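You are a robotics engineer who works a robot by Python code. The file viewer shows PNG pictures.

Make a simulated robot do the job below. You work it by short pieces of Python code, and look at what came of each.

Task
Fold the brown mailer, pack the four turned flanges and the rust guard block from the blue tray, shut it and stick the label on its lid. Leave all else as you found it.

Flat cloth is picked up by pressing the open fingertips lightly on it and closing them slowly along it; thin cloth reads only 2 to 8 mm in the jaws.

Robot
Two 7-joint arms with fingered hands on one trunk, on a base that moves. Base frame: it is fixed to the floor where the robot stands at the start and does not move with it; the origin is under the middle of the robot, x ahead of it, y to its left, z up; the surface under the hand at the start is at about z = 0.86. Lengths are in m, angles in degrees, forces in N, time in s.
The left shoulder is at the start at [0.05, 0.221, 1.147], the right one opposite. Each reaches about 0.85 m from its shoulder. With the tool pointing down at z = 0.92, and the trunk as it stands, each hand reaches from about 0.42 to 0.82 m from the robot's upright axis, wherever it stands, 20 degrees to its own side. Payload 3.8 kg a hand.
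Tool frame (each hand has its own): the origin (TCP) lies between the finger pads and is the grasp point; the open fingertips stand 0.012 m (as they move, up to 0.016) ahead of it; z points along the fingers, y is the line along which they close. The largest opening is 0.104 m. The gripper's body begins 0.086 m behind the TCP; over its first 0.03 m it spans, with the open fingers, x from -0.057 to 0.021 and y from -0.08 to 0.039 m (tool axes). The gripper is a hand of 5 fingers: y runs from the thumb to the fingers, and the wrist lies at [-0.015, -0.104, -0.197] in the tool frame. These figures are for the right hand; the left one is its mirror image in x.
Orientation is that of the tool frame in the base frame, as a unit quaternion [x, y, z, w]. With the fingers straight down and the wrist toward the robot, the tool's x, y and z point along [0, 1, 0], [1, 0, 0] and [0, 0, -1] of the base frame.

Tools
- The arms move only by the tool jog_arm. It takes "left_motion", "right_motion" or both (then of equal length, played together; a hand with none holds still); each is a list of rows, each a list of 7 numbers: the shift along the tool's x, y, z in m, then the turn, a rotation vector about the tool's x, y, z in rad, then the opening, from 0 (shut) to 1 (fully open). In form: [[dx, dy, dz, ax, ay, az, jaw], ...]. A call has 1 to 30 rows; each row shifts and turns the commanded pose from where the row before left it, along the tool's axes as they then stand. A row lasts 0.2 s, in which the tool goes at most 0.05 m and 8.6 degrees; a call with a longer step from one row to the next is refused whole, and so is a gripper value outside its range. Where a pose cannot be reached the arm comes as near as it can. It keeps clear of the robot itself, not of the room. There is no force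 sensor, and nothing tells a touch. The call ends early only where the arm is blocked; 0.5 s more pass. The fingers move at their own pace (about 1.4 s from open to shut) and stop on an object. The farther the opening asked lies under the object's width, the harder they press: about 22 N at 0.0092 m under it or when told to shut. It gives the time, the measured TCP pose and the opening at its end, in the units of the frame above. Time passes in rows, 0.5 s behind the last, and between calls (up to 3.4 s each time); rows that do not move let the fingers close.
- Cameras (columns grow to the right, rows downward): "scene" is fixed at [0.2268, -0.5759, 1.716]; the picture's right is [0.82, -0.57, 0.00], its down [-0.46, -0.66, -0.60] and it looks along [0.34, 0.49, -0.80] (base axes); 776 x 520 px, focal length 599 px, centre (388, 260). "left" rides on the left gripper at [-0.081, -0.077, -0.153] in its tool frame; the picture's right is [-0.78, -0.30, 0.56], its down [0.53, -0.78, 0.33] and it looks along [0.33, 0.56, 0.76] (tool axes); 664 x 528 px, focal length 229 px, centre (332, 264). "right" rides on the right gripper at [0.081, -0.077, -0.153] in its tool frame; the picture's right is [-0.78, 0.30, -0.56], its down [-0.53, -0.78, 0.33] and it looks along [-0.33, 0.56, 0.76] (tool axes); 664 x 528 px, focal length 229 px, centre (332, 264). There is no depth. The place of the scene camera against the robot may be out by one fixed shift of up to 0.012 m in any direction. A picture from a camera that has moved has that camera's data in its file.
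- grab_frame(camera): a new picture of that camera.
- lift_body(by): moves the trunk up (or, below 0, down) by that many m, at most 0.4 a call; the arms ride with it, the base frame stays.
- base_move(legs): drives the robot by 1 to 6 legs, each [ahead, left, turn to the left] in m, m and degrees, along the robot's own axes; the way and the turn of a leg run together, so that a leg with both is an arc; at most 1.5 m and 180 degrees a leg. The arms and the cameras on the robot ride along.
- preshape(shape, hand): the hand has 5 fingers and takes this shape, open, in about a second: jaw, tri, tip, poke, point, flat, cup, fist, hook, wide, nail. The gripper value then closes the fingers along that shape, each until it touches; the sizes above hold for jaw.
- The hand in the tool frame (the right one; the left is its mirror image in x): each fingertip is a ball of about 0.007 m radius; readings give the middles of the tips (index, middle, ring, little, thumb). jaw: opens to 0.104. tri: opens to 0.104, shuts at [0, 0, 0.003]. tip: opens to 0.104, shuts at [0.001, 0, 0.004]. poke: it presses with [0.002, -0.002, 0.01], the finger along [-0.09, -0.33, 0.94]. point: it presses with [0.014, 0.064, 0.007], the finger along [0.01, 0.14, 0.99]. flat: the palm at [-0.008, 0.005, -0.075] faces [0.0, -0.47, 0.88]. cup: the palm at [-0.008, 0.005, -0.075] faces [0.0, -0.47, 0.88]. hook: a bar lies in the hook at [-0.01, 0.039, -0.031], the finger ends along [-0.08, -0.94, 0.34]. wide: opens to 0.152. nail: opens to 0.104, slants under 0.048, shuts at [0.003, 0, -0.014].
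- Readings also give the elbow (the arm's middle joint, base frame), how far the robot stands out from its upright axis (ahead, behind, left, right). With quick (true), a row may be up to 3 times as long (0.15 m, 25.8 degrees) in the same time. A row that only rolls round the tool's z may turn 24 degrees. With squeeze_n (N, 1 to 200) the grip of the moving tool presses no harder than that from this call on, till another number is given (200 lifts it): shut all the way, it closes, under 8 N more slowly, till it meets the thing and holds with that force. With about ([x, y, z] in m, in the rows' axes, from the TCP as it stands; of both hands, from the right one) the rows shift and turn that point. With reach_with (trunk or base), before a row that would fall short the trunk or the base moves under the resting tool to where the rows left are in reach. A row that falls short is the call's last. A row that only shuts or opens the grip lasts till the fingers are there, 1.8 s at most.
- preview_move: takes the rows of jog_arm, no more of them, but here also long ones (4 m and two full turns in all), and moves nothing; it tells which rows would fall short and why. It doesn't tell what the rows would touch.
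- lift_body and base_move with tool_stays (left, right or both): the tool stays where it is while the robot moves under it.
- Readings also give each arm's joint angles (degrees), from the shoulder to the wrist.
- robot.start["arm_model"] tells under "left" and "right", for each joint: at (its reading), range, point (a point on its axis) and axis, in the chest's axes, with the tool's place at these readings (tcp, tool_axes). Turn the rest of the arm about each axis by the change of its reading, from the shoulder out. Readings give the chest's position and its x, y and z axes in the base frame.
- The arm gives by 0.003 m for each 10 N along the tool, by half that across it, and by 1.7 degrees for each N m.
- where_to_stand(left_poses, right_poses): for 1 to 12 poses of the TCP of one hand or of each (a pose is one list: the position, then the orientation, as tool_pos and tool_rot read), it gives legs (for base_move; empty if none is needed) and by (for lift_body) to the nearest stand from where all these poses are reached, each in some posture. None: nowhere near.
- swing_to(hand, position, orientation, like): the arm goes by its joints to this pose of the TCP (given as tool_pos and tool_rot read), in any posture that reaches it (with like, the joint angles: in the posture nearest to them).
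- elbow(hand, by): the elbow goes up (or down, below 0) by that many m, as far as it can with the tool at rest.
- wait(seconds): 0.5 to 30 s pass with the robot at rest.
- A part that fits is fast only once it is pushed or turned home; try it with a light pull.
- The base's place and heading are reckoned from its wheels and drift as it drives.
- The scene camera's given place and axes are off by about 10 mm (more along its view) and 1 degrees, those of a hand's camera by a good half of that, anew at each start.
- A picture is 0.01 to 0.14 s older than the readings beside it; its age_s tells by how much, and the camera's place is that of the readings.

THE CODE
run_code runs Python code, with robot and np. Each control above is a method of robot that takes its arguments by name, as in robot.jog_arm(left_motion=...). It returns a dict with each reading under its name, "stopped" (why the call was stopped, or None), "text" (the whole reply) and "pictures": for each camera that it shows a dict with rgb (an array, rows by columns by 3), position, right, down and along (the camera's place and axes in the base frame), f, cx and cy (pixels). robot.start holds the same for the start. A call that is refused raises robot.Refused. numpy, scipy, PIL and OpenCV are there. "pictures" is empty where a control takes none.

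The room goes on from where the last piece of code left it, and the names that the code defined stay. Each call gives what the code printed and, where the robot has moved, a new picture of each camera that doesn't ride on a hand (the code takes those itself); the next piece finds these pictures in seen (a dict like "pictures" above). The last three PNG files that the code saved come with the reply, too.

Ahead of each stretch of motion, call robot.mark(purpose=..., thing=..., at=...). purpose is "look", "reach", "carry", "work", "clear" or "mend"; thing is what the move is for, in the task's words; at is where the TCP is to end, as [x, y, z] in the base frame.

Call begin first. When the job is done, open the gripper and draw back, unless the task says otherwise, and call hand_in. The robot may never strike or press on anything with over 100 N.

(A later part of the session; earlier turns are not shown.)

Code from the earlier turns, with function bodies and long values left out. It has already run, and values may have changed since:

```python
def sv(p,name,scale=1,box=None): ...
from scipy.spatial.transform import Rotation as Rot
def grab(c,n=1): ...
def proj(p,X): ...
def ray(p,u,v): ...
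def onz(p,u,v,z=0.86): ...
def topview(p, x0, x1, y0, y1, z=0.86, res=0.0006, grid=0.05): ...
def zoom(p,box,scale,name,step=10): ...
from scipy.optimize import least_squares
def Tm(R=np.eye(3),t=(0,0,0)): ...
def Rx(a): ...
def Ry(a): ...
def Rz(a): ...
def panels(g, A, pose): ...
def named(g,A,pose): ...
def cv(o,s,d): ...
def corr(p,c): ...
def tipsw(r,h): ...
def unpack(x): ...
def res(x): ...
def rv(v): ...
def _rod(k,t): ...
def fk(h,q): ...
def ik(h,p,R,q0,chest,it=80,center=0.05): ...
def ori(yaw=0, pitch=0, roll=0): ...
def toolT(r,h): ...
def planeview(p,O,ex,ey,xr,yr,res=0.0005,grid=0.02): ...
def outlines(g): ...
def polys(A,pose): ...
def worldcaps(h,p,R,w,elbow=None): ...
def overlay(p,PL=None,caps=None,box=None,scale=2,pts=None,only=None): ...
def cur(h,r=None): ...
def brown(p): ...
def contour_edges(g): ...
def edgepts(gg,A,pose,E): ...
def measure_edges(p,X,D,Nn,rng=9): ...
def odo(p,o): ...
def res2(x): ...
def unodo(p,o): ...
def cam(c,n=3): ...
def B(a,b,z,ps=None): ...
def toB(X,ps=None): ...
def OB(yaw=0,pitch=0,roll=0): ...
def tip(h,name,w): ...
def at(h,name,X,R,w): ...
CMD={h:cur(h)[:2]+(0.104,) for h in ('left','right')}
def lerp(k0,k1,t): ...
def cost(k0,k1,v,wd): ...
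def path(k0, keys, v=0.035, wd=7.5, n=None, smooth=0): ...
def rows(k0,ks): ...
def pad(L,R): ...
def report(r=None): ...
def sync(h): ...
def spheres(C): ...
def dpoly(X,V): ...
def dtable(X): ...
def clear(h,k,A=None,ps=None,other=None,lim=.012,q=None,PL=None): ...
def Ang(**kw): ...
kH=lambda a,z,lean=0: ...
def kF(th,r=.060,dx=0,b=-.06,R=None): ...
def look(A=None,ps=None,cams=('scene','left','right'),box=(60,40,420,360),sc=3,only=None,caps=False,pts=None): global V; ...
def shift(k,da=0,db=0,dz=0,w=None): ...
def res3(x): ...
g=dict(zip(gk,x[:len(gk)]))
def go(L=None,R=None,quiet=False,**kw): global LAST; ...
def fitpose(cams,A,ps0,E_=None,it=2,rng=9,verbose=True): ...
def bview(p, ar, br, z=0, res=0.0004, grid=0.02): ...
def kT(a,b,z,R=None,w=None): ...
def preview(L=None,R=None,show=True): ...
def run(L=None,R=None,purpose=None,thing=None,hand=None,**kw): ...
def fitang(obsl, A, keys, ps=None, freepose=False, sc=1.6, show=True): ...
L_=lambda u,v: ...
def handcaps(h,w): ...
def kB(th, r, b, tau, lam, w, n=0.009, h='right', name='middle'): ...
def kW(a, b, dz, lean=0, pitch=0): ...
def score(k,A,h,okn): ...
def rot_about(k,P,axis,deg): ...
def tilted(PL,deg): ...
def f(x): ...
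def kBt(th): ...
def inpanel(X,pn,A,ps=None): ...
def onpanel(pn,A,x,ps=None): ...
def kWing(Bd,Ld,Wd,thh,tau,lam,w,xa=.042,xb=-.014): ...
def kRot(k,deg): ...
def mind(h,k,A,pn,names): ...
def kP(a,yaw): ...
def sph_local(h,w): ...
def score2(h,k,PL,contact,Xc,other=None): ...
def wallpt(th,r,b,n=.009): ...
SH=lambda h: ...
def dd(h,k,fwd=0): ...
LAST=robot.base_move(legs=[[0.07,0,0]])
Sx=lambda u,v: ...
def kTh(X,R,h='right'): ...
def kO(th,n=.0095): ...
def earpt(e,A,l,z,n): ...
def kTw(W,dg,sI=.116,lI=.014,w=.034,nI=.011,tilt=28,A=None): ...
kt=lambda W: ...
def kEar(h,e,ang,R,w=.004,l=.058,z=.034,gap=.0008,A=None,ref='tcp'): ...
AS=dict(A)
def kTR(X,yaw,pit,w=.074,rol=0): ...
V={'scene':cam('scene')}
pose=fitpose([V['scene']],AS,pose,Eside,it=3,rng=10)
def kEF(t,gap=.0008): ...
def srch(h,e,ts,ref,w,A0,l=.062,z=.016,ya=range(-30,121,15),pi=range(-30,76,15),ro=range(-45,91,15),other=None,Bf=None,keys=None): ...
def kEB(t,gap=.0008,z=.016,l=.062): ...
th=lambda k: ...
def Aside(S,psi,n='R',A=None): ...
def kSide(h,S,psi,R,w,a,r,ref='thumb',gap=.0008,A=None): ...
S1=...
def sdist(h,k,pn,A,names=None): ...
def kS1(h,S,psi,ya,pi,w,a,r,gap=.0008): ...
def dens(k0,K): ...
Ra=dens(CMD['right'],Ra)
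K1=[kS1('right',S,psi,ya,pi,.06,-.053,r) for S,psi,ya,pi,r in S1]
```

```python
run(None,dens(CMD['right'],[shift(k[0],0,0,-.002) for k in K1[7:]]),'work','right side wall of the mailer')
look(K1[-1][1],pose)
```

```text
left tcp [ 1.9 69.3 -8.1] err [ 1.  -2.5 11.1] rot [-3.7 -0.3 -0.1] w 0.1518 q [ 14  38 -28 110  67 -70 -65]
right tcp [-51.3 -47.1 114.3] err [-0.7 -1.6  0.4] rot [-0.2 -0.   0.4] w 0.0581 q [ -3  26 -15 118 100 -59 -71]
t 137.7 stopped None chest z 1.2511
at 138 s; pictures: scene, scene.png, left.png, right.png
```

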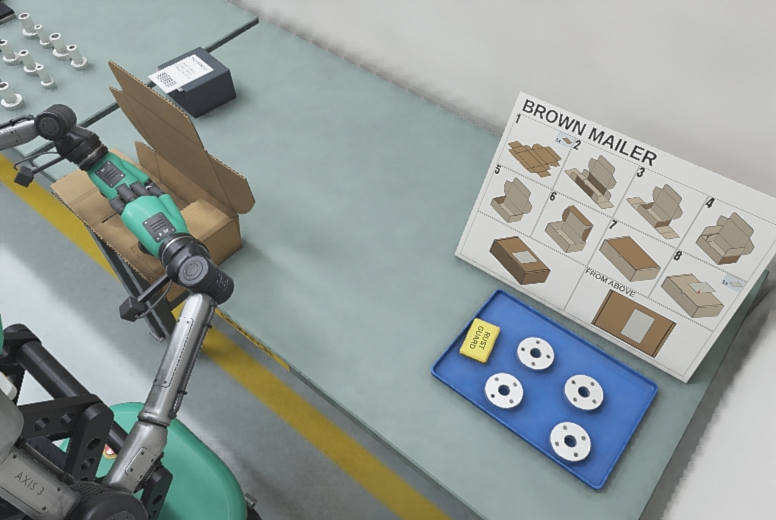

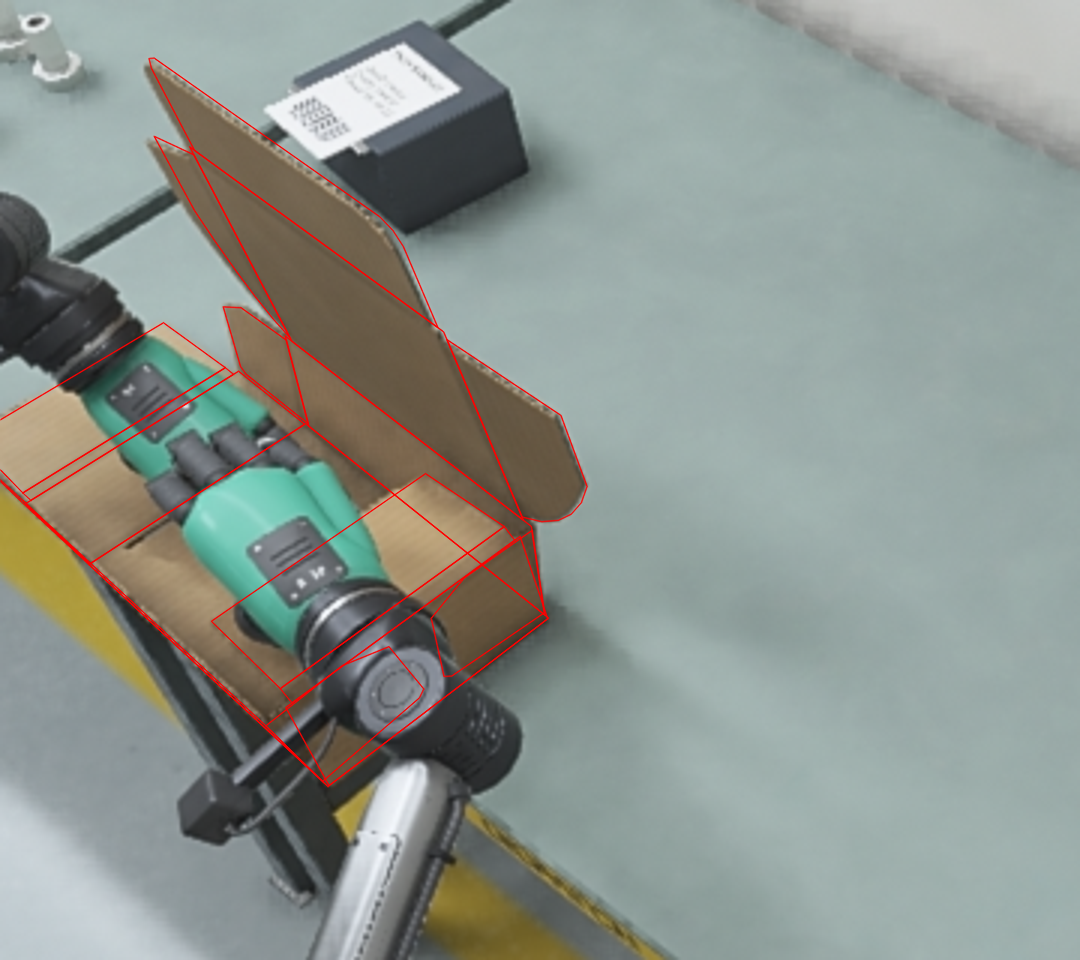

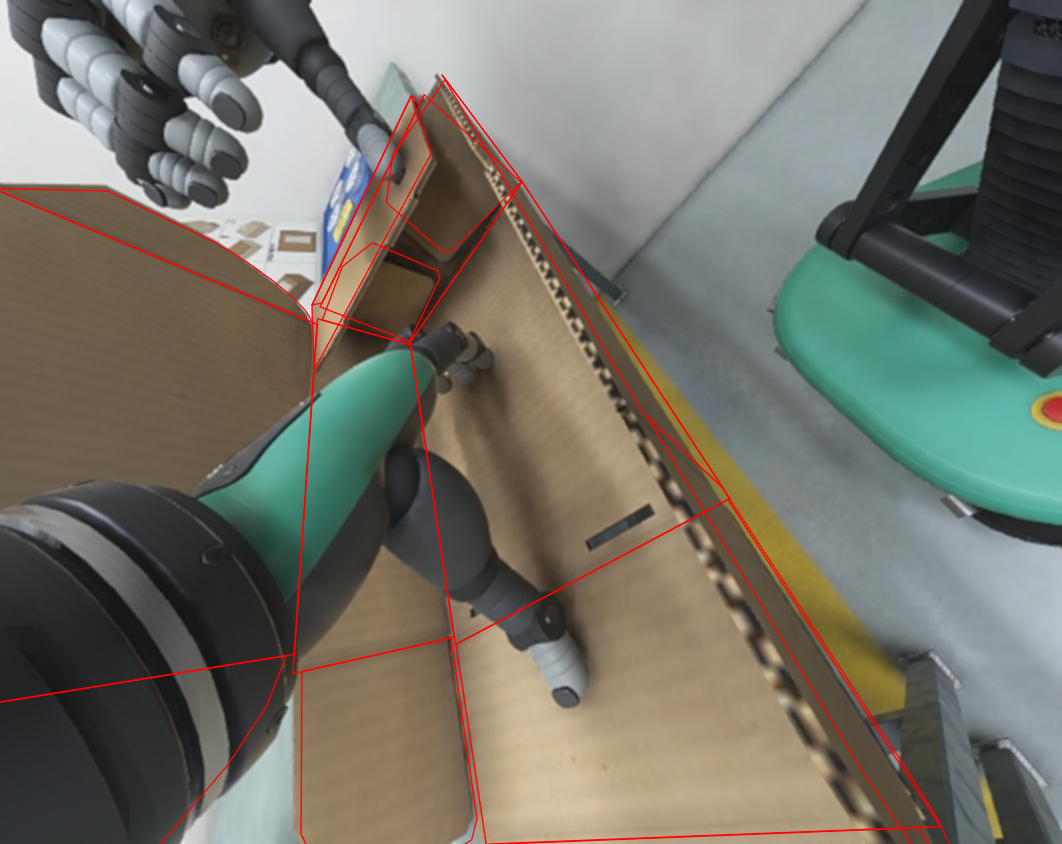

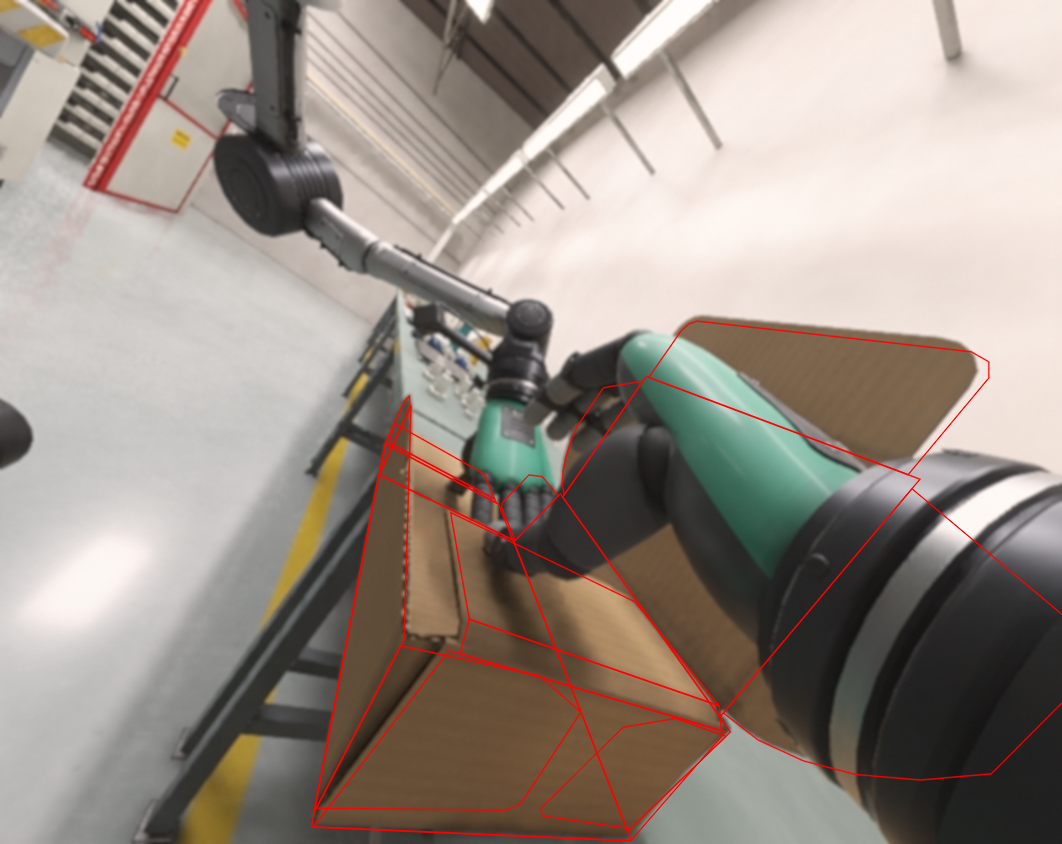

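```python
FG=('index','middle','ring','little')
def kS2(h,S,psi,pi,r,a=-.022,gap=.0008,wmax=.095,tg=.0008,ya=90):
    s=1 if h=='right' else -1; n='R' if h=='right' else 'L'; w=wmax
    for it in range(6):
        k,A=kSide(h,S,psi,OB(s*ya,pi),w,a,r,ref='index',gap=gap); nn=panels(g,A,pose)['I'+n][:3,2]
        d,nm=sdist(h,k,'I'+n,A,FG); k=(k[0]+nn*(d-gap),k[1],w)
        d2,nm2=sdist(h,k,'S'+n,A,('thumb3',))
        if d2>.5: break
        w=round(min(wmax,max(.002,w-(d2-tg)/max(.3,np.cos(np.radians(pi))))),4)
    return k,A,nm
S2=np.array([[55,32,72,.056,.085],[68,40,68,.055,.088],[80,48,62,.054,.09],[91,58,54,.053,.09],[91,75,44,.051,.088],[91,92,33,.049,.085],[91,108,23,.047,.085],[91,124,14,.045,.085],[91,140,7,.043,.085],[91,155,2,.041,.085],[91,168,-1,.040,.085],[91,180,-3,.039,.085]])
q=np.array(LAST['right_joint angles'],float); K2=[]
ix=lambda k,h='right':(toB(k[0]+k[1]@tip(h,'index',k[2]),pose)*1000).round()
for S,psi,pi,r,wm in S2:
    k,A,nm=kS2('right',S,psi,pi,r,wmax=wm); K2.append((k,A)); print(S,psi,nm,'w',k[2],'th',th(k),'ix',ix(k),clear('right',k,A,other=CMD['left'],q=q,lim=.010))
rel=[kS1('right',S,psi,ya,pi,.06,-.052,r)[0] for S,psi,ya,pi,r in [(90,70,85,52,.048),(80,52,86,57,.05),(66,40,87,62,.052)]]
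kq=kS2('right',55,32,72,.056,wmax=.085,gap=.016)[0]
mq=at('right','thumb',B(-.038,-.212,.112,pose),OB(89,69),.075)
Ra=dens(CMD['right'],rel+path(rel[-1],[mq,kq],v=.035,smooth=1))
Ar=Aside(55,32)
for k in Ra: print(th(k),ix(k),clear('right',k,Ar,other=CMD['left'],q=q,lim=.02))
```

```text
55.0 32.0 index3 w 0.002 th [ -16. -187.  111.] ix [ -22. -180.  126.] q[2, 21, 4, 89, 130, -92, -90] IR:index3,1
68.0 40.0 index3 w 0.004 th [ -16. -150.  118.] ix [ -22. -142.  134.] q[1, 18, 2, 95, 123, -87, -87] IR:index3,1
80.0 48.0 index3 w 0.0597 th [ -16. -143.   66.] ix [ -22. -107.  131.] q[1, 19, -1, 95, 118, -84, -88] SR:thumb3,1 RR:thumb3,3 IR:index3,1
91.0 58.0 index3 w 0.0767 th [ -16. -130.   45.] ix [-22. -76. 117.] q[2, 21, -6, 98, 111, -79, -85] EFR:thumb3,0 SR:thumb3,1 IR:index3,1
91.0 75.0 index3 w 0.0706 th [ -16. -130.   45.] ix [-22. -68. 103.] q[4, 26, -10, 103, 104, -74, -78] EFR:thumb3,0 SR:thumb3,1 IR:index3,1
91.0 92.0 middle3 w 0.0621 th [ -16. -130.   47.] ix [-22. -66.  87.] q[7, 31, -16, 108, 96, -71, -69] EFR:thumb3,0 SR:thumb3,1 RR:thumb1,9 IR:index3,1
91.0 108.0 index3 w 0.054 th [ -16. -130.   47.] ix [-22. -67.  73.] q[12, 36, -23, 111, 88, -69, -60] EFR:thumb3,0 SR:thumb3,1 RR:thumb1,5 IR:index3,1
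91.0 124.0 middle3 w 0.0456 th [ -16. -130.   47.] ix [-22. -72.  60.] q[19, 39, -30, 113, 82, -70, -52] EFR:thumb1,-1 SR:thumb1,1 RR:thumb1,3 IR:middle3,1
91.0 140.0 middle3 w 0.0367 th [ -16. -130.   45.] ix [-22. -80.  50.] q[24, 41, -37, 113, 77, -71, -45] EFR:thumb1,-2 SR:thumb1,0 RR:thumb1,1 IR:middle3,1
91.0 155.0 middle3 w 0.0276 th [ -16. -130.   43.] ix [-22. -89.  43.] q[29, 42, -42, 114, 75, -71, -41] EFR:thumb1,-2 SR:thumb1,-1 RR:thumb1,1 IR:index3,1
91.0 168.0 middle3 w 0.0193 th [ -16. -130.   40.] ix [-22. -97.  38.] q[33, 44, -46, 114, 74, -71, -39] EFR:thumb1,-2 SR:thumb1,-1 RR:thumb1,1 IR:middle3,1
91.0 180.0 middle3 w 0.0113 th [ -16. -130.   39.] ix [ -22. -105.   36.] q[36, 45, -49, 114, 74, -71, -37] EFR:thumb1,-2 SR:thumb1,-1 RR:thumb1,2 IR:middle3,1
[-52. -75. 107.] [-54. -28. 164.] q[0, 39, -21, 119, 116, -50, -78] IR:flange,18
[ -52. -106.  126.] [-55. -64. 187.] q[-5, 32, -9, 118, 119, -62, -79] IR:thumb0,18
[ -52. -148.  130.] [ -56. -111.  195.] q[-8, 25, 2, 114, 122, -74, -80] IR:thumb1,-3
[ -46. -175.  123.] [ -51. -139.  195.] q[-7, 22, 7, 109, 124, -82, -81] IR:thumb3,-5
[ -40. -200.  112.] [ -45. -165.  191.] q[-5, 20, 10, 103, 126, -88, -82] 
[ -32. -217.   89.] [ -37. -183.  174.] q[-2, 20, 10, 95, 128, -93, -86] 
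[ -24. -222.   60.] [ -30. -189.  150.] q[0, 20, 8, 87, 128, -96, -91] IR:index3,12
[ -16. -227.   32.] [ -22. -195.  125.] q[4, 20, 6, 78, 128, -99, -95] IR:index3,16 table:j6,-3
at 138 s; pictures: none, as the robot has not moved
```

```python
def kS2(h,S,psi,pi,r,a=-.022,gap=.0008,w=None,tg=.0008,ya=90):
    s=1 if h=='right' else -1; n='R' if h=='right' else 'L'; fix=w is not None; w=w or .06
    for it in range(8):
        k,A=kSide(h,S,psi,OB(s*ya,pi),w,a,r,ref='index',gap=gap); nn=panels(g,A,pose)['I'+n][:3,2]
        d,nm=sdist(h,k,'I'+n,A,FG); k=(k[0]+nn*(d-gap),k[1],w)
        if fix: break
        T=panels(g,A,pose)['S'+n]; d2=-(k[0]+k[1]@tip(h,'thumb',w)-T[:3,3])@T[:3,2]-.007
        w=round(min(.098,max(.002,w-(d2-tg)/max(.3,np.cos(np.radians(pi))))),4)
    return k,A,nm
S2=[(55,32,63,.055,.075,0),(68,40,61,.055,.08,0),(80,48,58,.054,.085,0),(91,58,52,.053,.087,0),(91,75,43,.051,None,.006),(91,92,33,.049,None,.003),(91,108,23,.047,None,.0015),(91,124,14,.045,None,.0015),(91,140,8,.043,None,.0015),(91,155,4,.041,None,.0015),(91,168,2,.040,None,.0015),(91,180,0,.039,None,.0015)]
q=np.array(LAST['right_joint angles'],float); K2=[]
kq=kS2('right',55,32,63,.055,w=.075,gap=.014)[0]
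mq=at('right','thumb',B(-.038,-.215,.118,pose),OB(89,63),.07)
Ra=dens(CMD['right'],rel+path(rel[-1],[mq,kq],v=.035,smooth=1))
for k in Ra: print(th(k),ix(k),clear('right',k,Ar,other=CMD['left'],q=q,lim=.02))
for S,psi,pi,r,wm,tg in S2:
    k,A,nm=kS2('right',S,psi,pi,r,w=wm,tg=tg); K2.append((k,A)); print(S,psi,nm,'w',k[2],'th',th(k),'ix',ix(k),clear('right',k,A,other=CMD['left'],q=q,lim=.012))
preview(None,Ra+[k for k,_ in K2])
```

```text
[-52. -75. 107.] [-54. -28. 164.] q[-4, 25, -11, 119, 104, -62, -72] IR:flange,18
[ -52. -106.  126.] [-55. -64. 187.] q[-6, 23, -4, 118, 112, -69, -75] IR:thumb0,18
[ -52. -148.  130.] [ -56. -111.  195.] q[-8, 21, 4, 114, 119, -77, -78] IR:thumb1,-3
[ -45. -182.  124.] [ -50. -144.  194.] q[-6, 22, 8, 109, 122, -83, -79] IR:thumb3,3
[ -36. -211.  108.] [ -41. -172.  182.] q[-4, 23, 10, 103, 124, -88, -81] 
[ -26. -226.   79.] [ -32. -185.  155.] q[-1, 24, 8, 95, 125, -92, -86] IR:index3,12
[ -16. -235.   46.] [ -22. -193.  124.] q[2, 25, 6, 86, 124, -95, -91] IR:index3,14
55 32 index3 w 0.075 th [ -16. -222.   47.] ix [ -22. -180.  125.] q[2, 24, 5, 87, 124, -93, -91] IR:index3,1
68 40 index3 w 0.08 th [ -16. -189.   52.] ix [ -22. -142.  134.] q[1, 22, 2, 93, 120, -88, -89] IR:index3,1
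80 48 index3 w 0.085 th [ -16. -161.   47.] ix [ -22. -107.  131.] q[1, 21, -2, 96, 116, -83, -87] IR:index3,1
91 58 index3 w 0.087 th [ -16. -139.   39.] ix [-22. -76. 117.] q[2, 22, -6, 99, 110, -78, -84] EFR:thumb3,9 SR:thumb3,10 IR:index3,1
91 75 index3 w 0.0764 th [ -16. -135.   42.] ix [-22. -68. 103.] q[4, 27, -10, 104, 103, -74, -78] EFR:thumb3,5 SR:thumb3,6 IR:index3,1
91 92 middle3 w 0.0648 th [ -16. -132.   45.] ix [-22. -66.  87.] q[7, 31, -16, 108, 96, -71, -69] EFR:thumb3,2 SR:thumb3,3 RR:thumb1,11 IR:middle3,1
91 108 middle3 w 0.0547 th [ -16. -131.   47.] ix [-22. -67.  73.] q[13, 36, -23, 111, 88, -69, -60] EFR:thumb3,0 SR:thumb3,1 RR:thumb1,6 IR:middle3,1
91 124 index3 w 0.0463 th [ -16. -131.   47.] ix [-22. -72.  60.] q[19, 39, -30, 113, 82, -69, -52] EFR:thumb1,0 SR:thumb1,1 RR:thumb1,3 IR:middle3,1
91 140 middle3 w 0.0376 th [ -16. -131.   44.] ix [-22. -80.  50.] q[24, 41, -36, 113, 78, -70, -47] EFR:thumb1,-1 SR:thumb1,1 RR:thumb1,3 IR:middle3,1
91 155 middle3 w 0.0283 th [ -16. -131.   41.] ix [-22. -89.  43.] q[27, 43, -40, 113, 76, -70, -43] EFR:thumb1,-1 SR:thumb1,0 RR:thumb1,3 IR:middle3,1
91 168 middle3 w 0.02 th [ -16. -131.   38.] ix [-22. -97.  38.] q[30, 44, -43, 113, 76, -70, -42] EFR:thumb1,-1 SR:thumb1,1 RR:thumb1,4 IR:middle3,1
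91 180 little3 w 0.0123 th [ -16. -131.   37.] ix [ -22. -105.   36.] q[33, 45, -46, 113, 76, -69, -40] EFR:thumb1,0 EBR:little3,10 SR:thumb1,1 RR:thumb1,4 IR:little3,1
preview(19 rows): every row is in reach
at 138 s; pictures: scene
```

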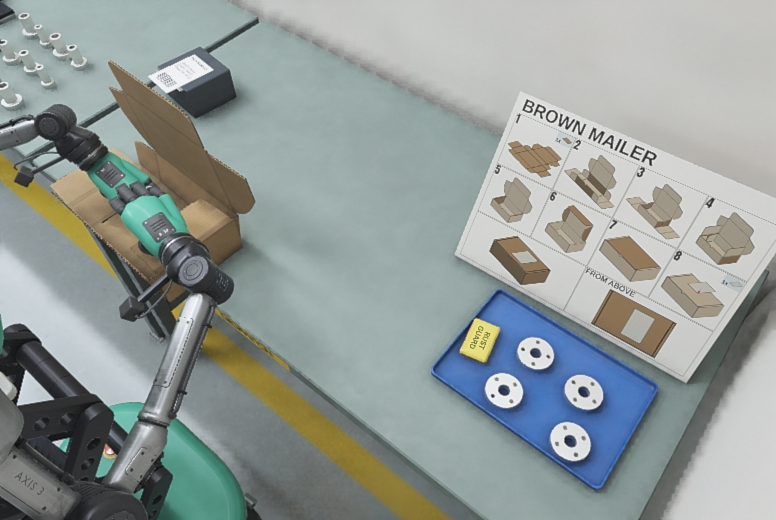

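```python
robot.mark(purpose='reach',thing='right inner wall of the mailer',at=[float(v) for v in Ra[-1][0]])
run(None,Ra[:5])
look(Ar,pose)
```

```text
left tcp [ 2.1 69.5 -7.9] err [ 1.3 -2.3 11.3] rot [-3.9 -0.3  0. ] w 0.1508 q [ 14  38 -28 110  67 -70 -65]
right tcp [ -36.8 -193.9  144.1] err [-1.   0.1 -2.5] rot [-0.2 -0.   0. ] w 0.0683 q [ -5  29   6 103 128 -84 -84]
t 139.3 stopped None chest z 1.2511
at 139 s; pictures: scene, scene.png, left.png, right.png
```

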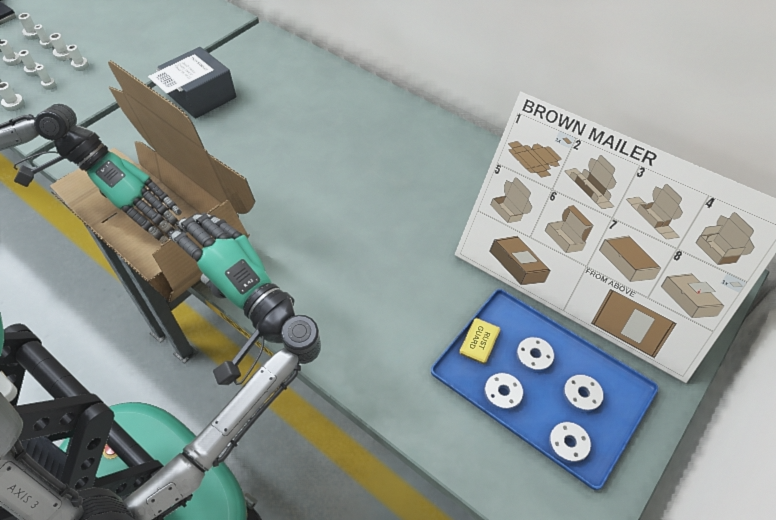

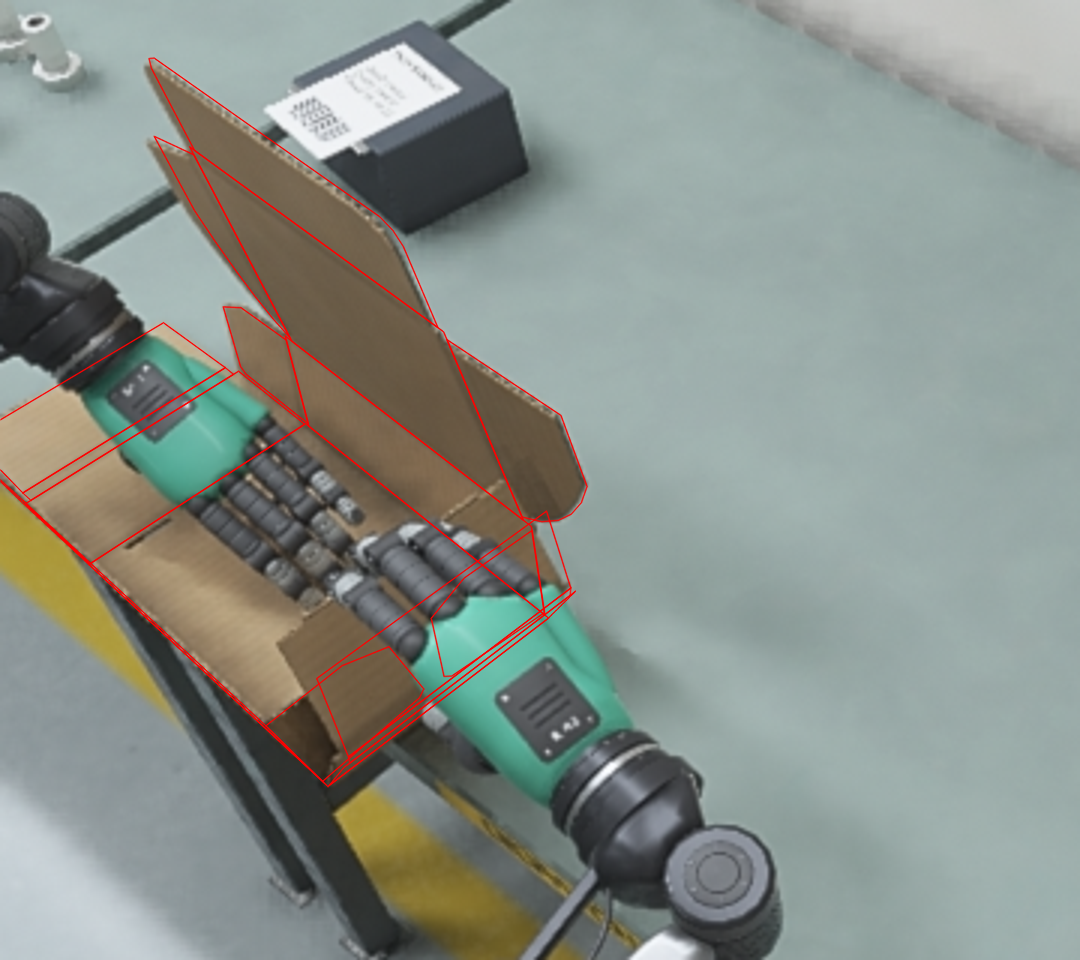

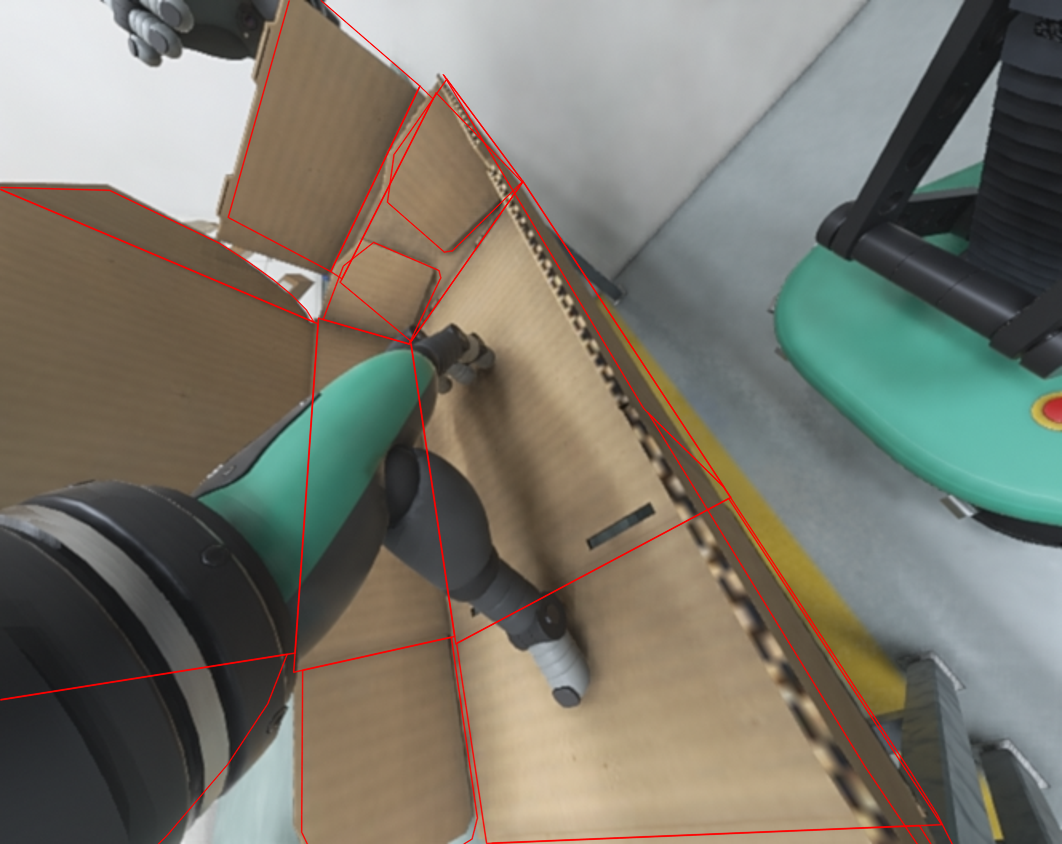

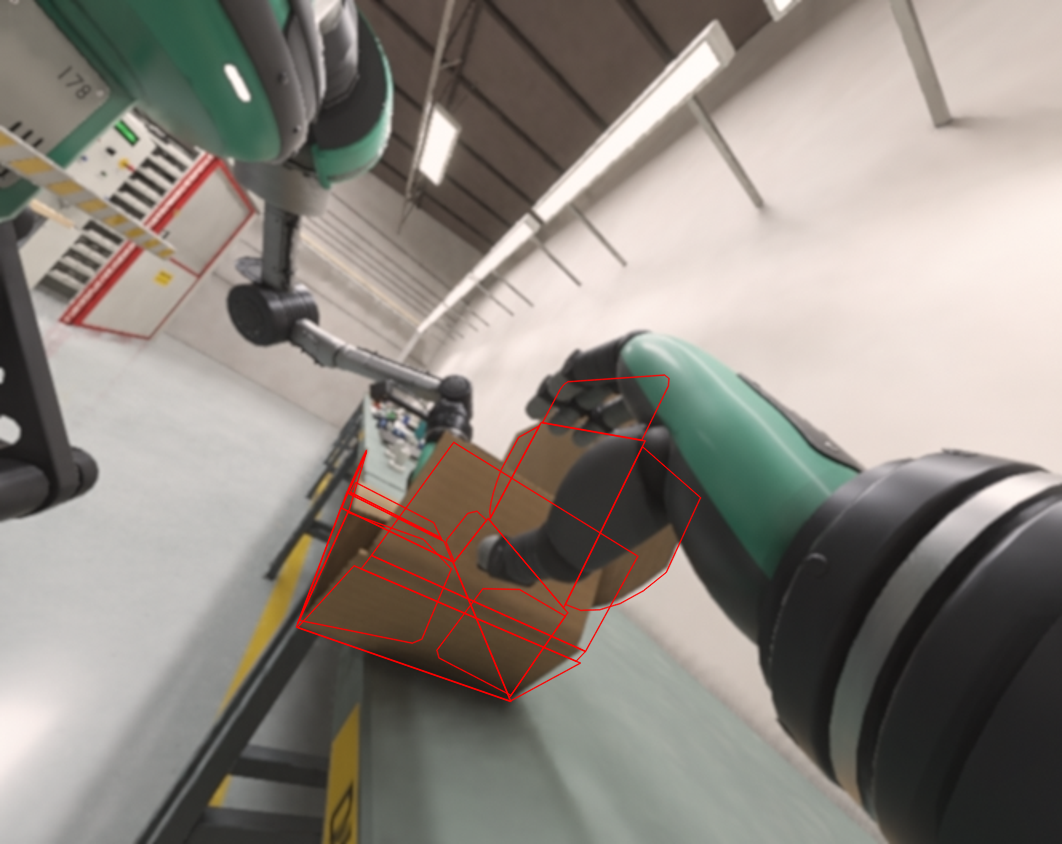

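```python
S3=lambda u,v:np.array([u/3+60,v/3+40])
def fitside(obs,n='R',x0=(60,45)):
    def f(x):
        T=panels(g,Aside(x[0],x[1],n),pose); return np.concatenate([proj(c,(T[p]@np.array([a,b,0,1]))[:3])-uv for c,(p,a,b),uv in obs])
    s=least_squares(f,x0); print(s.x.round(1),s.fun.round(1)); return s.x
x=fitside([(V['scene'],('IR',-g['Di'],-g['Hi']),S3(278,645)),(V['scene'],('IR',g['Di'],-g['Hi']),S3(501,480)),(V['left'],('IR',g['Di'],-g['Hi']),L_(216,240)),(V['left'],('IR',.076,0),L_(322,277)),(V['right'],('IR',-g['Di'],-g['Hi']),L_(447,434))])
Ar=Aside(*x)
kq=kS2('right',x[0],x[1],61,.055,w=.08,gap=.006)[0]
mq=at('right','thumb',B(-.024,-.208,.066,pose),OB(90,62),.076)
Ra=dens(CMD['right'],path(CMD['right'],[mq,kq],v=.035,smooth=1))
for k in Ra: print(th(k),ix(k),clear('right',k,Ar,other=CMD['left'],lim=.02))
```

```text
[61.2 45.9] [-0.8 -1.4  1.5 -0.7 -0.1 -0.5  1.4 -1.4 -0.8 -0.4]
[ -28. -209.   78.] [ -33. -167.  156.] 
[ -16. -203.   50.] [ -22. -157.  132.] IR:index3,6
at 139 s; pictures: none, as the robot has not moved
```

```python
run(None,Ra,'reach','right inner wall of the mailer')
ka=kS2('right',72,50,58,.054,w=.083)[0]; kb=kS2('right',83,55,55,.053,w=.086)[0]; kc=kS2('right',91,63,50,.052,w=.085)[0]
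run(None,dens(CMD['right'],[ka,kb,kc]+[k for k,_ in K2[4:8]]),'work','right inner wall of the mailer')
look(K2[7][1],pose)
```

```text
left tcp [ 2.3 69.4 -8.2] err [ 1.4 -2.4 11. ] rot [-3.6 -0.3  0. ] w 0.1517 q [ 14  38 -28 110  66 -70 -65]
right tcp [ -18.5 -183.2   91. ] err [-2.5 -0.8 -1.4] rot [-0.2  0.1  0.1] w 0.0783 q [  1  27   0  92 125 -86 -91]
t 140.2 stopped None chest z 1.2513
left tcp [ 2.4 69.6 -8.1] err [ 1.5 -2.2 11.1] rot [-3.6 -0.4  0.1] w 0.1517 q [ 14  38 -28 110  66 -70 -65]
right tcp [ -15.9 -101.9   56.6] err [0.1 0.2 0.5] rot [-0.3 -0.3 -0. ] w 0.0492 q [ 17  36 -27 113  79 -73 -52]
t 142.7 stopped None chest z 1.2517
at 143 s; pictures: scene, scene.png, left.png, right.png
```

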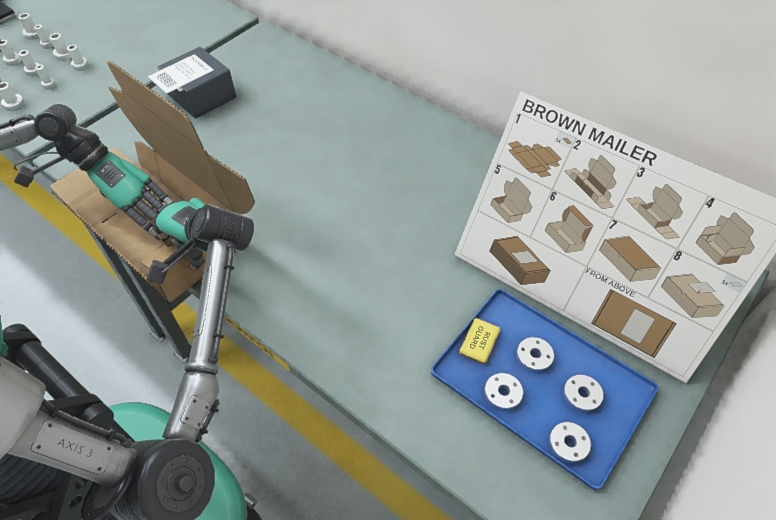

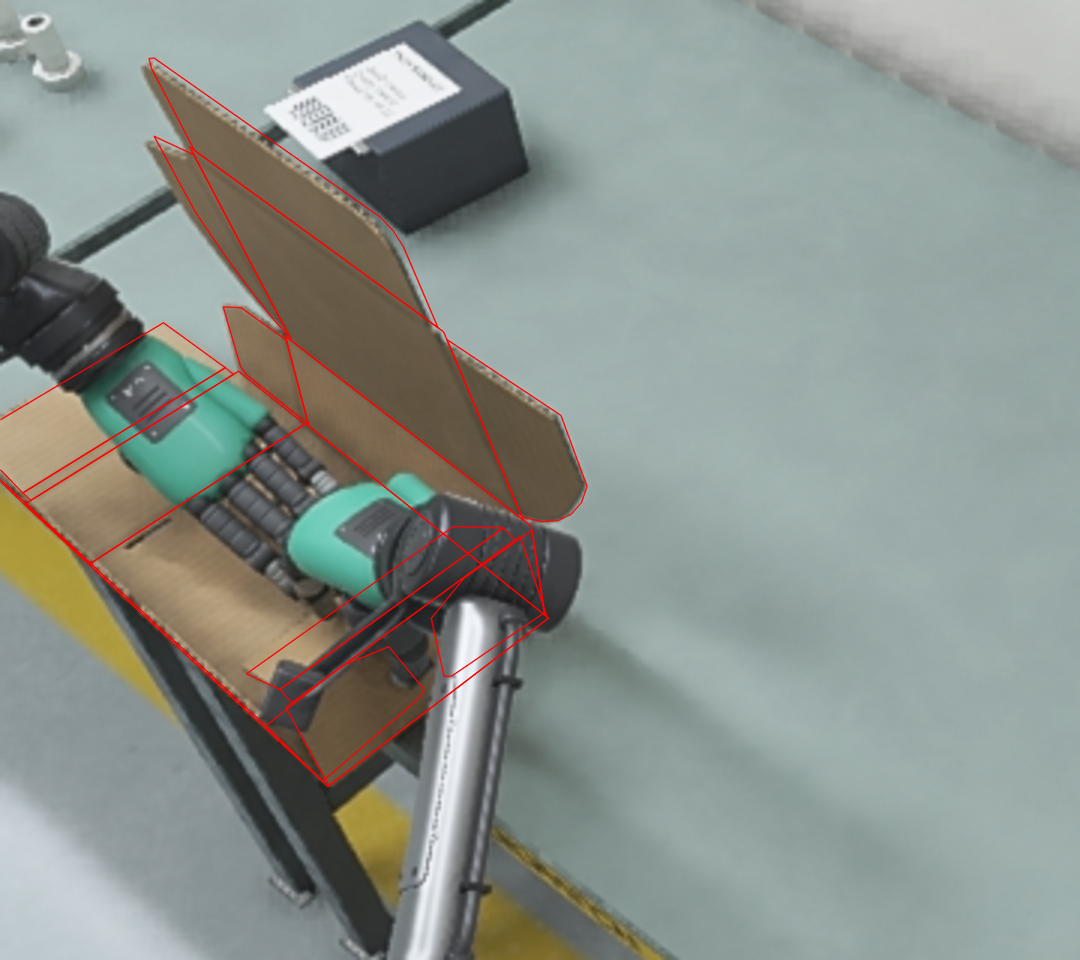

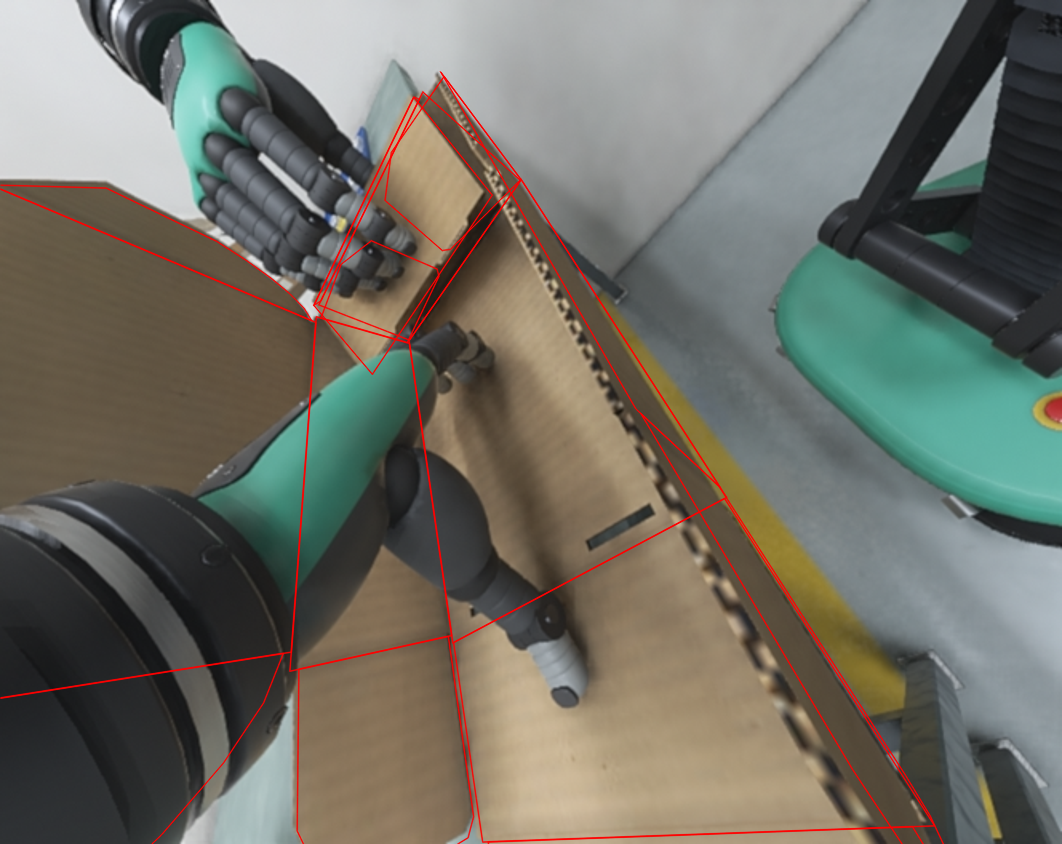

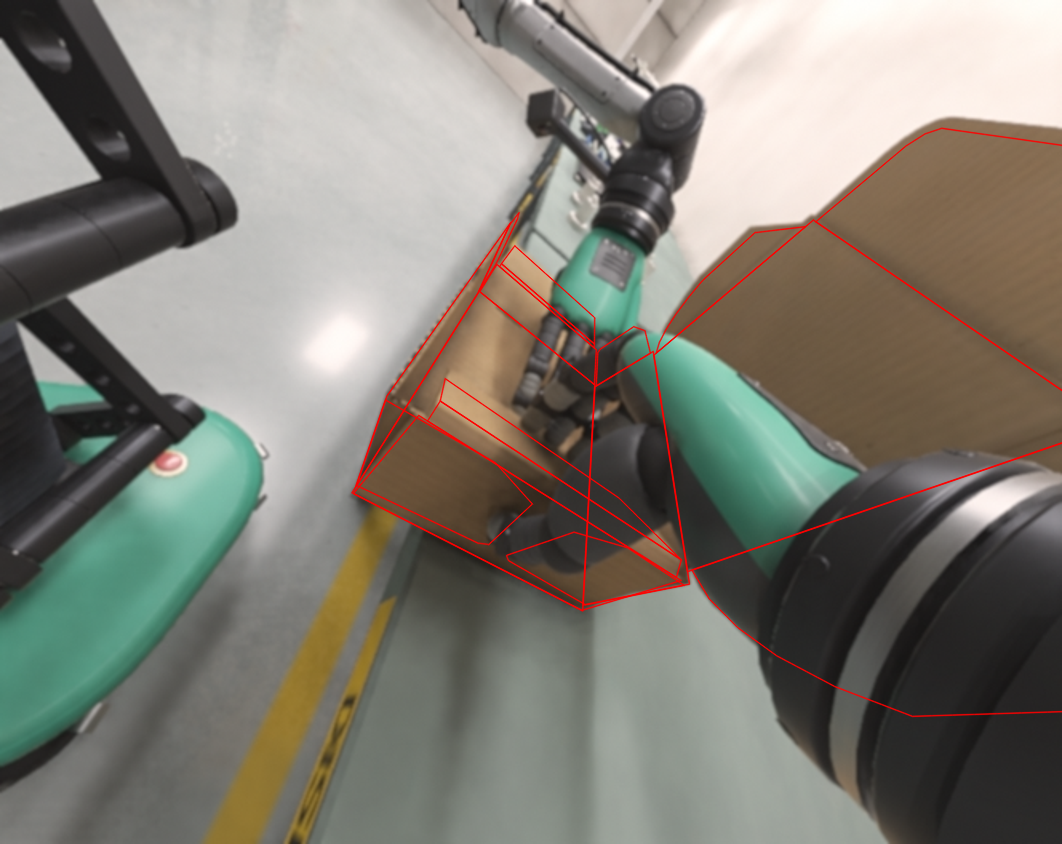

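```python
kf=K2[-1][0]
run(None,[k for k,_ in K2[8:]]+[(kf[0]+Rz(pose[3])@[0,-.001,0],kf[1],.007)],'work','right inner wall of the mailer')
look(Aside(90,182),pose,only=('base','F','SR','IR'))
zoom(V['left'],(200,50,340,230),6,'z.png')
```

```text
left tcp [ 1.6 69.8 -8.9] err [ 0.7 -2.  10.3] rot [-3.6 -0.4  0.3] w 0.1516 q [ 14  38 -28 110  66 -70 -65]
right tcp [ -15.5 -110.3   52.4] err [ 0.5  8.7 13.1] rot [ 2.3 -1.2  0.4] w 0.0487 q [ 23  36 -32 115  70 -79 -44]
t 144.4 stopped None chest z 1.2512
at 147 s; pictures: scene, left.png, right.png, z.png
```

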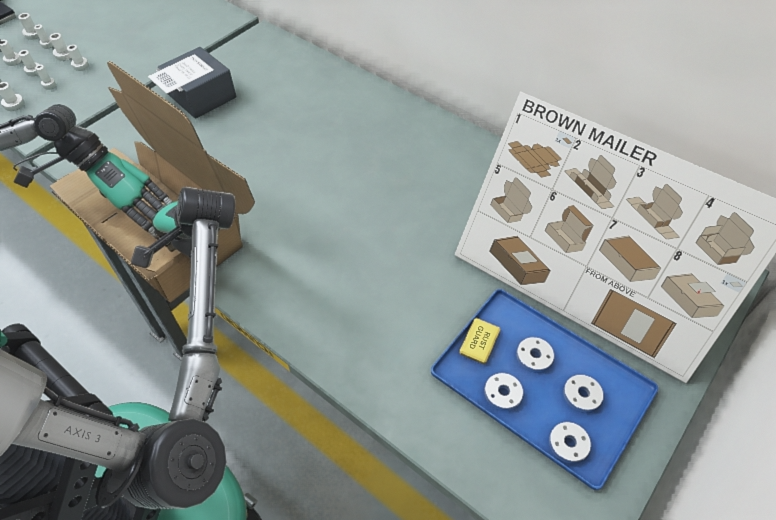

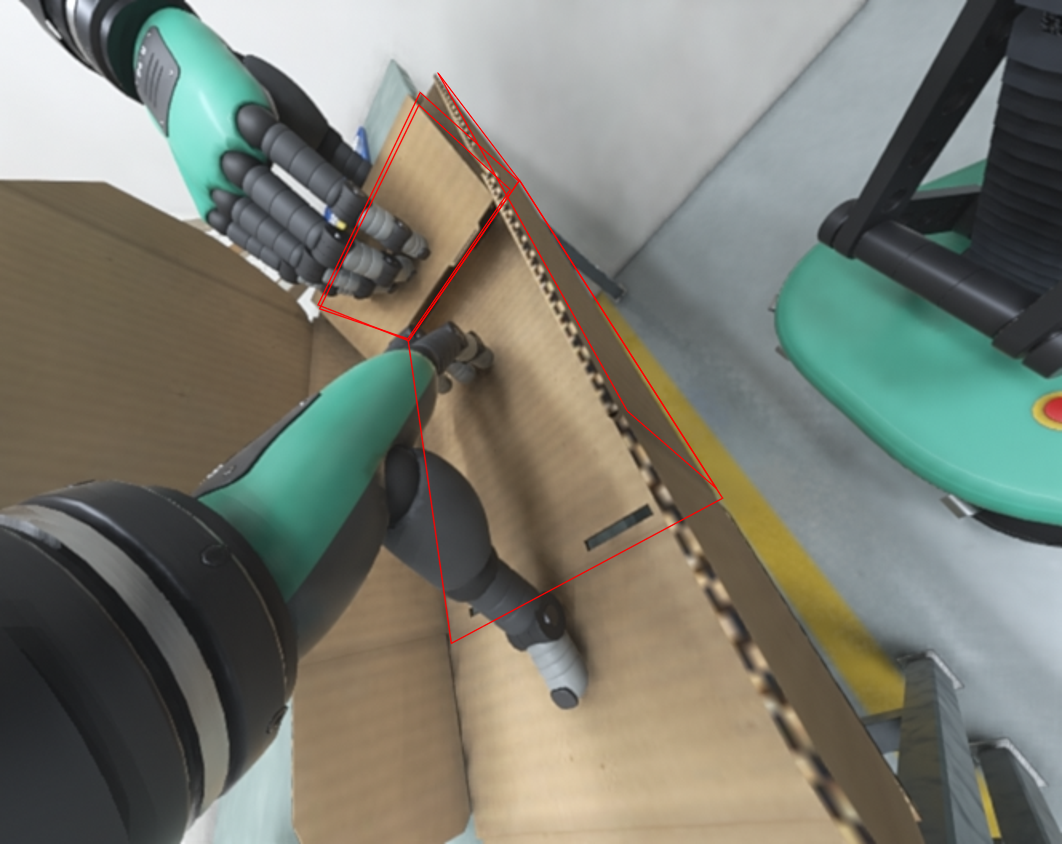

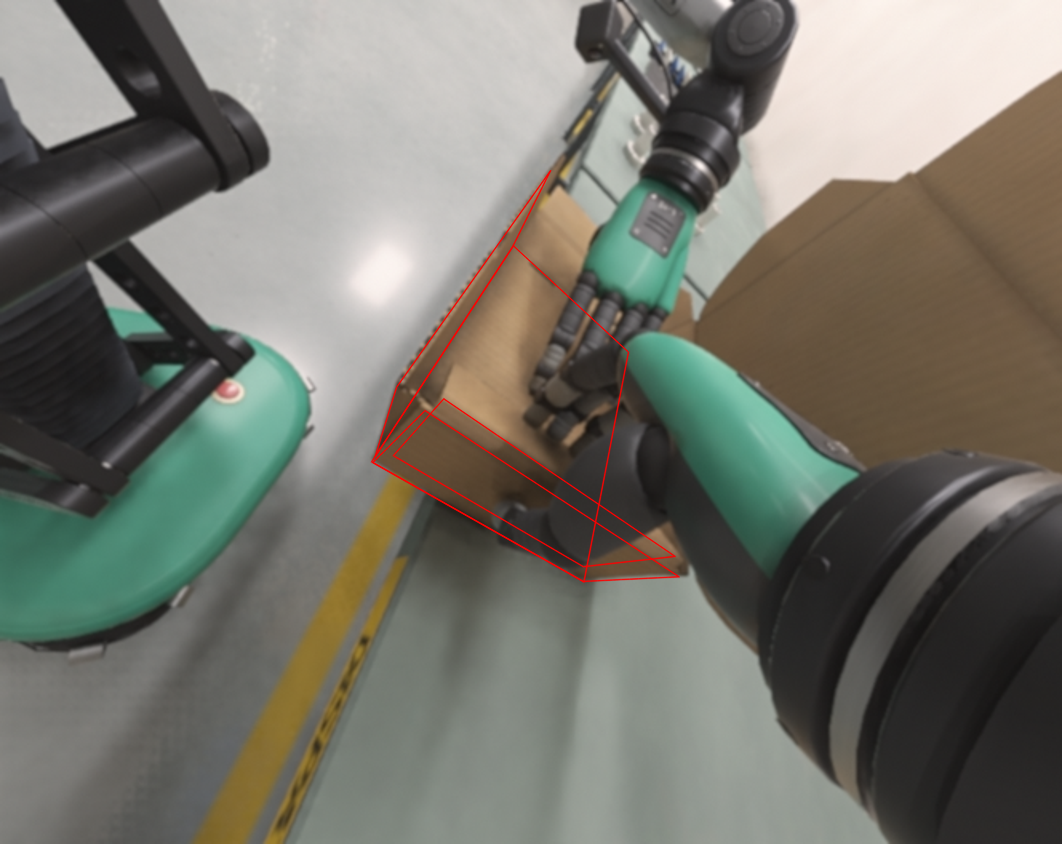

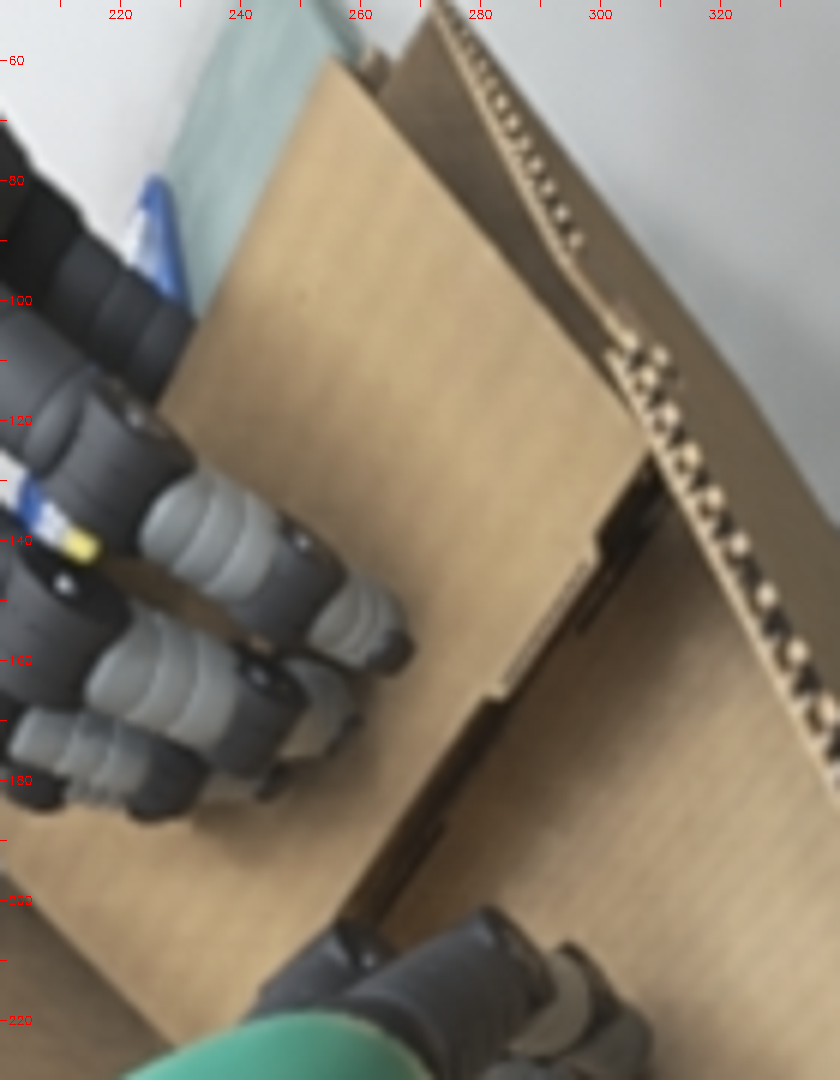

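```python
Vr=cam('right',6); Vl=cam('left',6)
zoom(Vr,(220,200,340,310),8,'a.png'); zoom(Vr,(370,290,460,390),8,'b.png'); zoom(Vl,(160,150,290,260),8,'c.png')
x=fitside([(Vl,('IR',-g['Di'],-g['Hi']),np.array([308.5,124.5])),(Vl,('IR',-.076,0),np.array([255,59.5])),(Vr,('IR',-g['Di'],-g['Hi']),L_(455,365))],x0=(90,135))
print(LAST['text']); print(tipsw(LAST,'right'))
```

```text
[ 87.5 131.5] [ 1.  -2.5  3.8  1.3  0.9  0.5]
t: 144.4
left_tool_pos: [0.2654, 0.2864, 0.8536]
left_tool_rot: [0.987, 0.121, 0.108, -0.008]
left_grip_width: 0.1516
left_shape: wide
left_fingertips: [[-0.0061, 0.0832, -0.0146], [0.0108, 0.0832, -0.0145], [0.0278, 0.0842, -0.017], [0.0459, 0.0774, -0.0375], [0.0005, -0.0844, -0.0158]]
left_joint angles: [14.1, 38.0, -28.5, 109.8, 66.1, -69.9, -64.7]
left_elbow: [-0.0983, 0.4692, 1.0232]
right_tool_pos: [0.2913, 0.1074, 0.9149]
right_tool_rot: [-0.122, 0.992, 0.021, 0.008]
right_grip_width: 0.0487
right_shape: jaw
right_fingertips: [[0.0055, 0.0346, 0.0033], [-0.0109, 0.0362, 0.0023], [-0.0288, 0.0313, 0.0004], [-0.0431, 0.0285, -0.0116], [0.0008, -0.0229, 0.0023]]
right_joint angles: [22.6, 36.3, -32.5, 114.6, 69.9, -78.6, -44.1]
right_elbow: [0.1489, -0.2618, 1.0286]
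right joints allow a turn about the tool's z of: [140.0, -160.0]
trunk travel left (down, up): [-0.322, 0.134]
robot x, y, heading: [-0.0846, 0.0708, 16.3]
stands out: [0.438, 0.382, 0.47, 0.457]
chest position: [-0.1034, 0.0628, 1.2512]
chest axes: [[0.9583, 0.2822, -0.0455], [-0.2826, 0.9592, -0.0017], [0.0432, 0.0145, 0.999]]
[[0.2776 0.1398 0.9129]
 [0.2931 0.1452 0.9143]
 [0.3117 0.1447 0.9163]
 [0.3261 0.1449 0.9285]
 [0.2961 0.0851 0.9117]]
at 152 s; pictures: a.png, b.png, c.png
```

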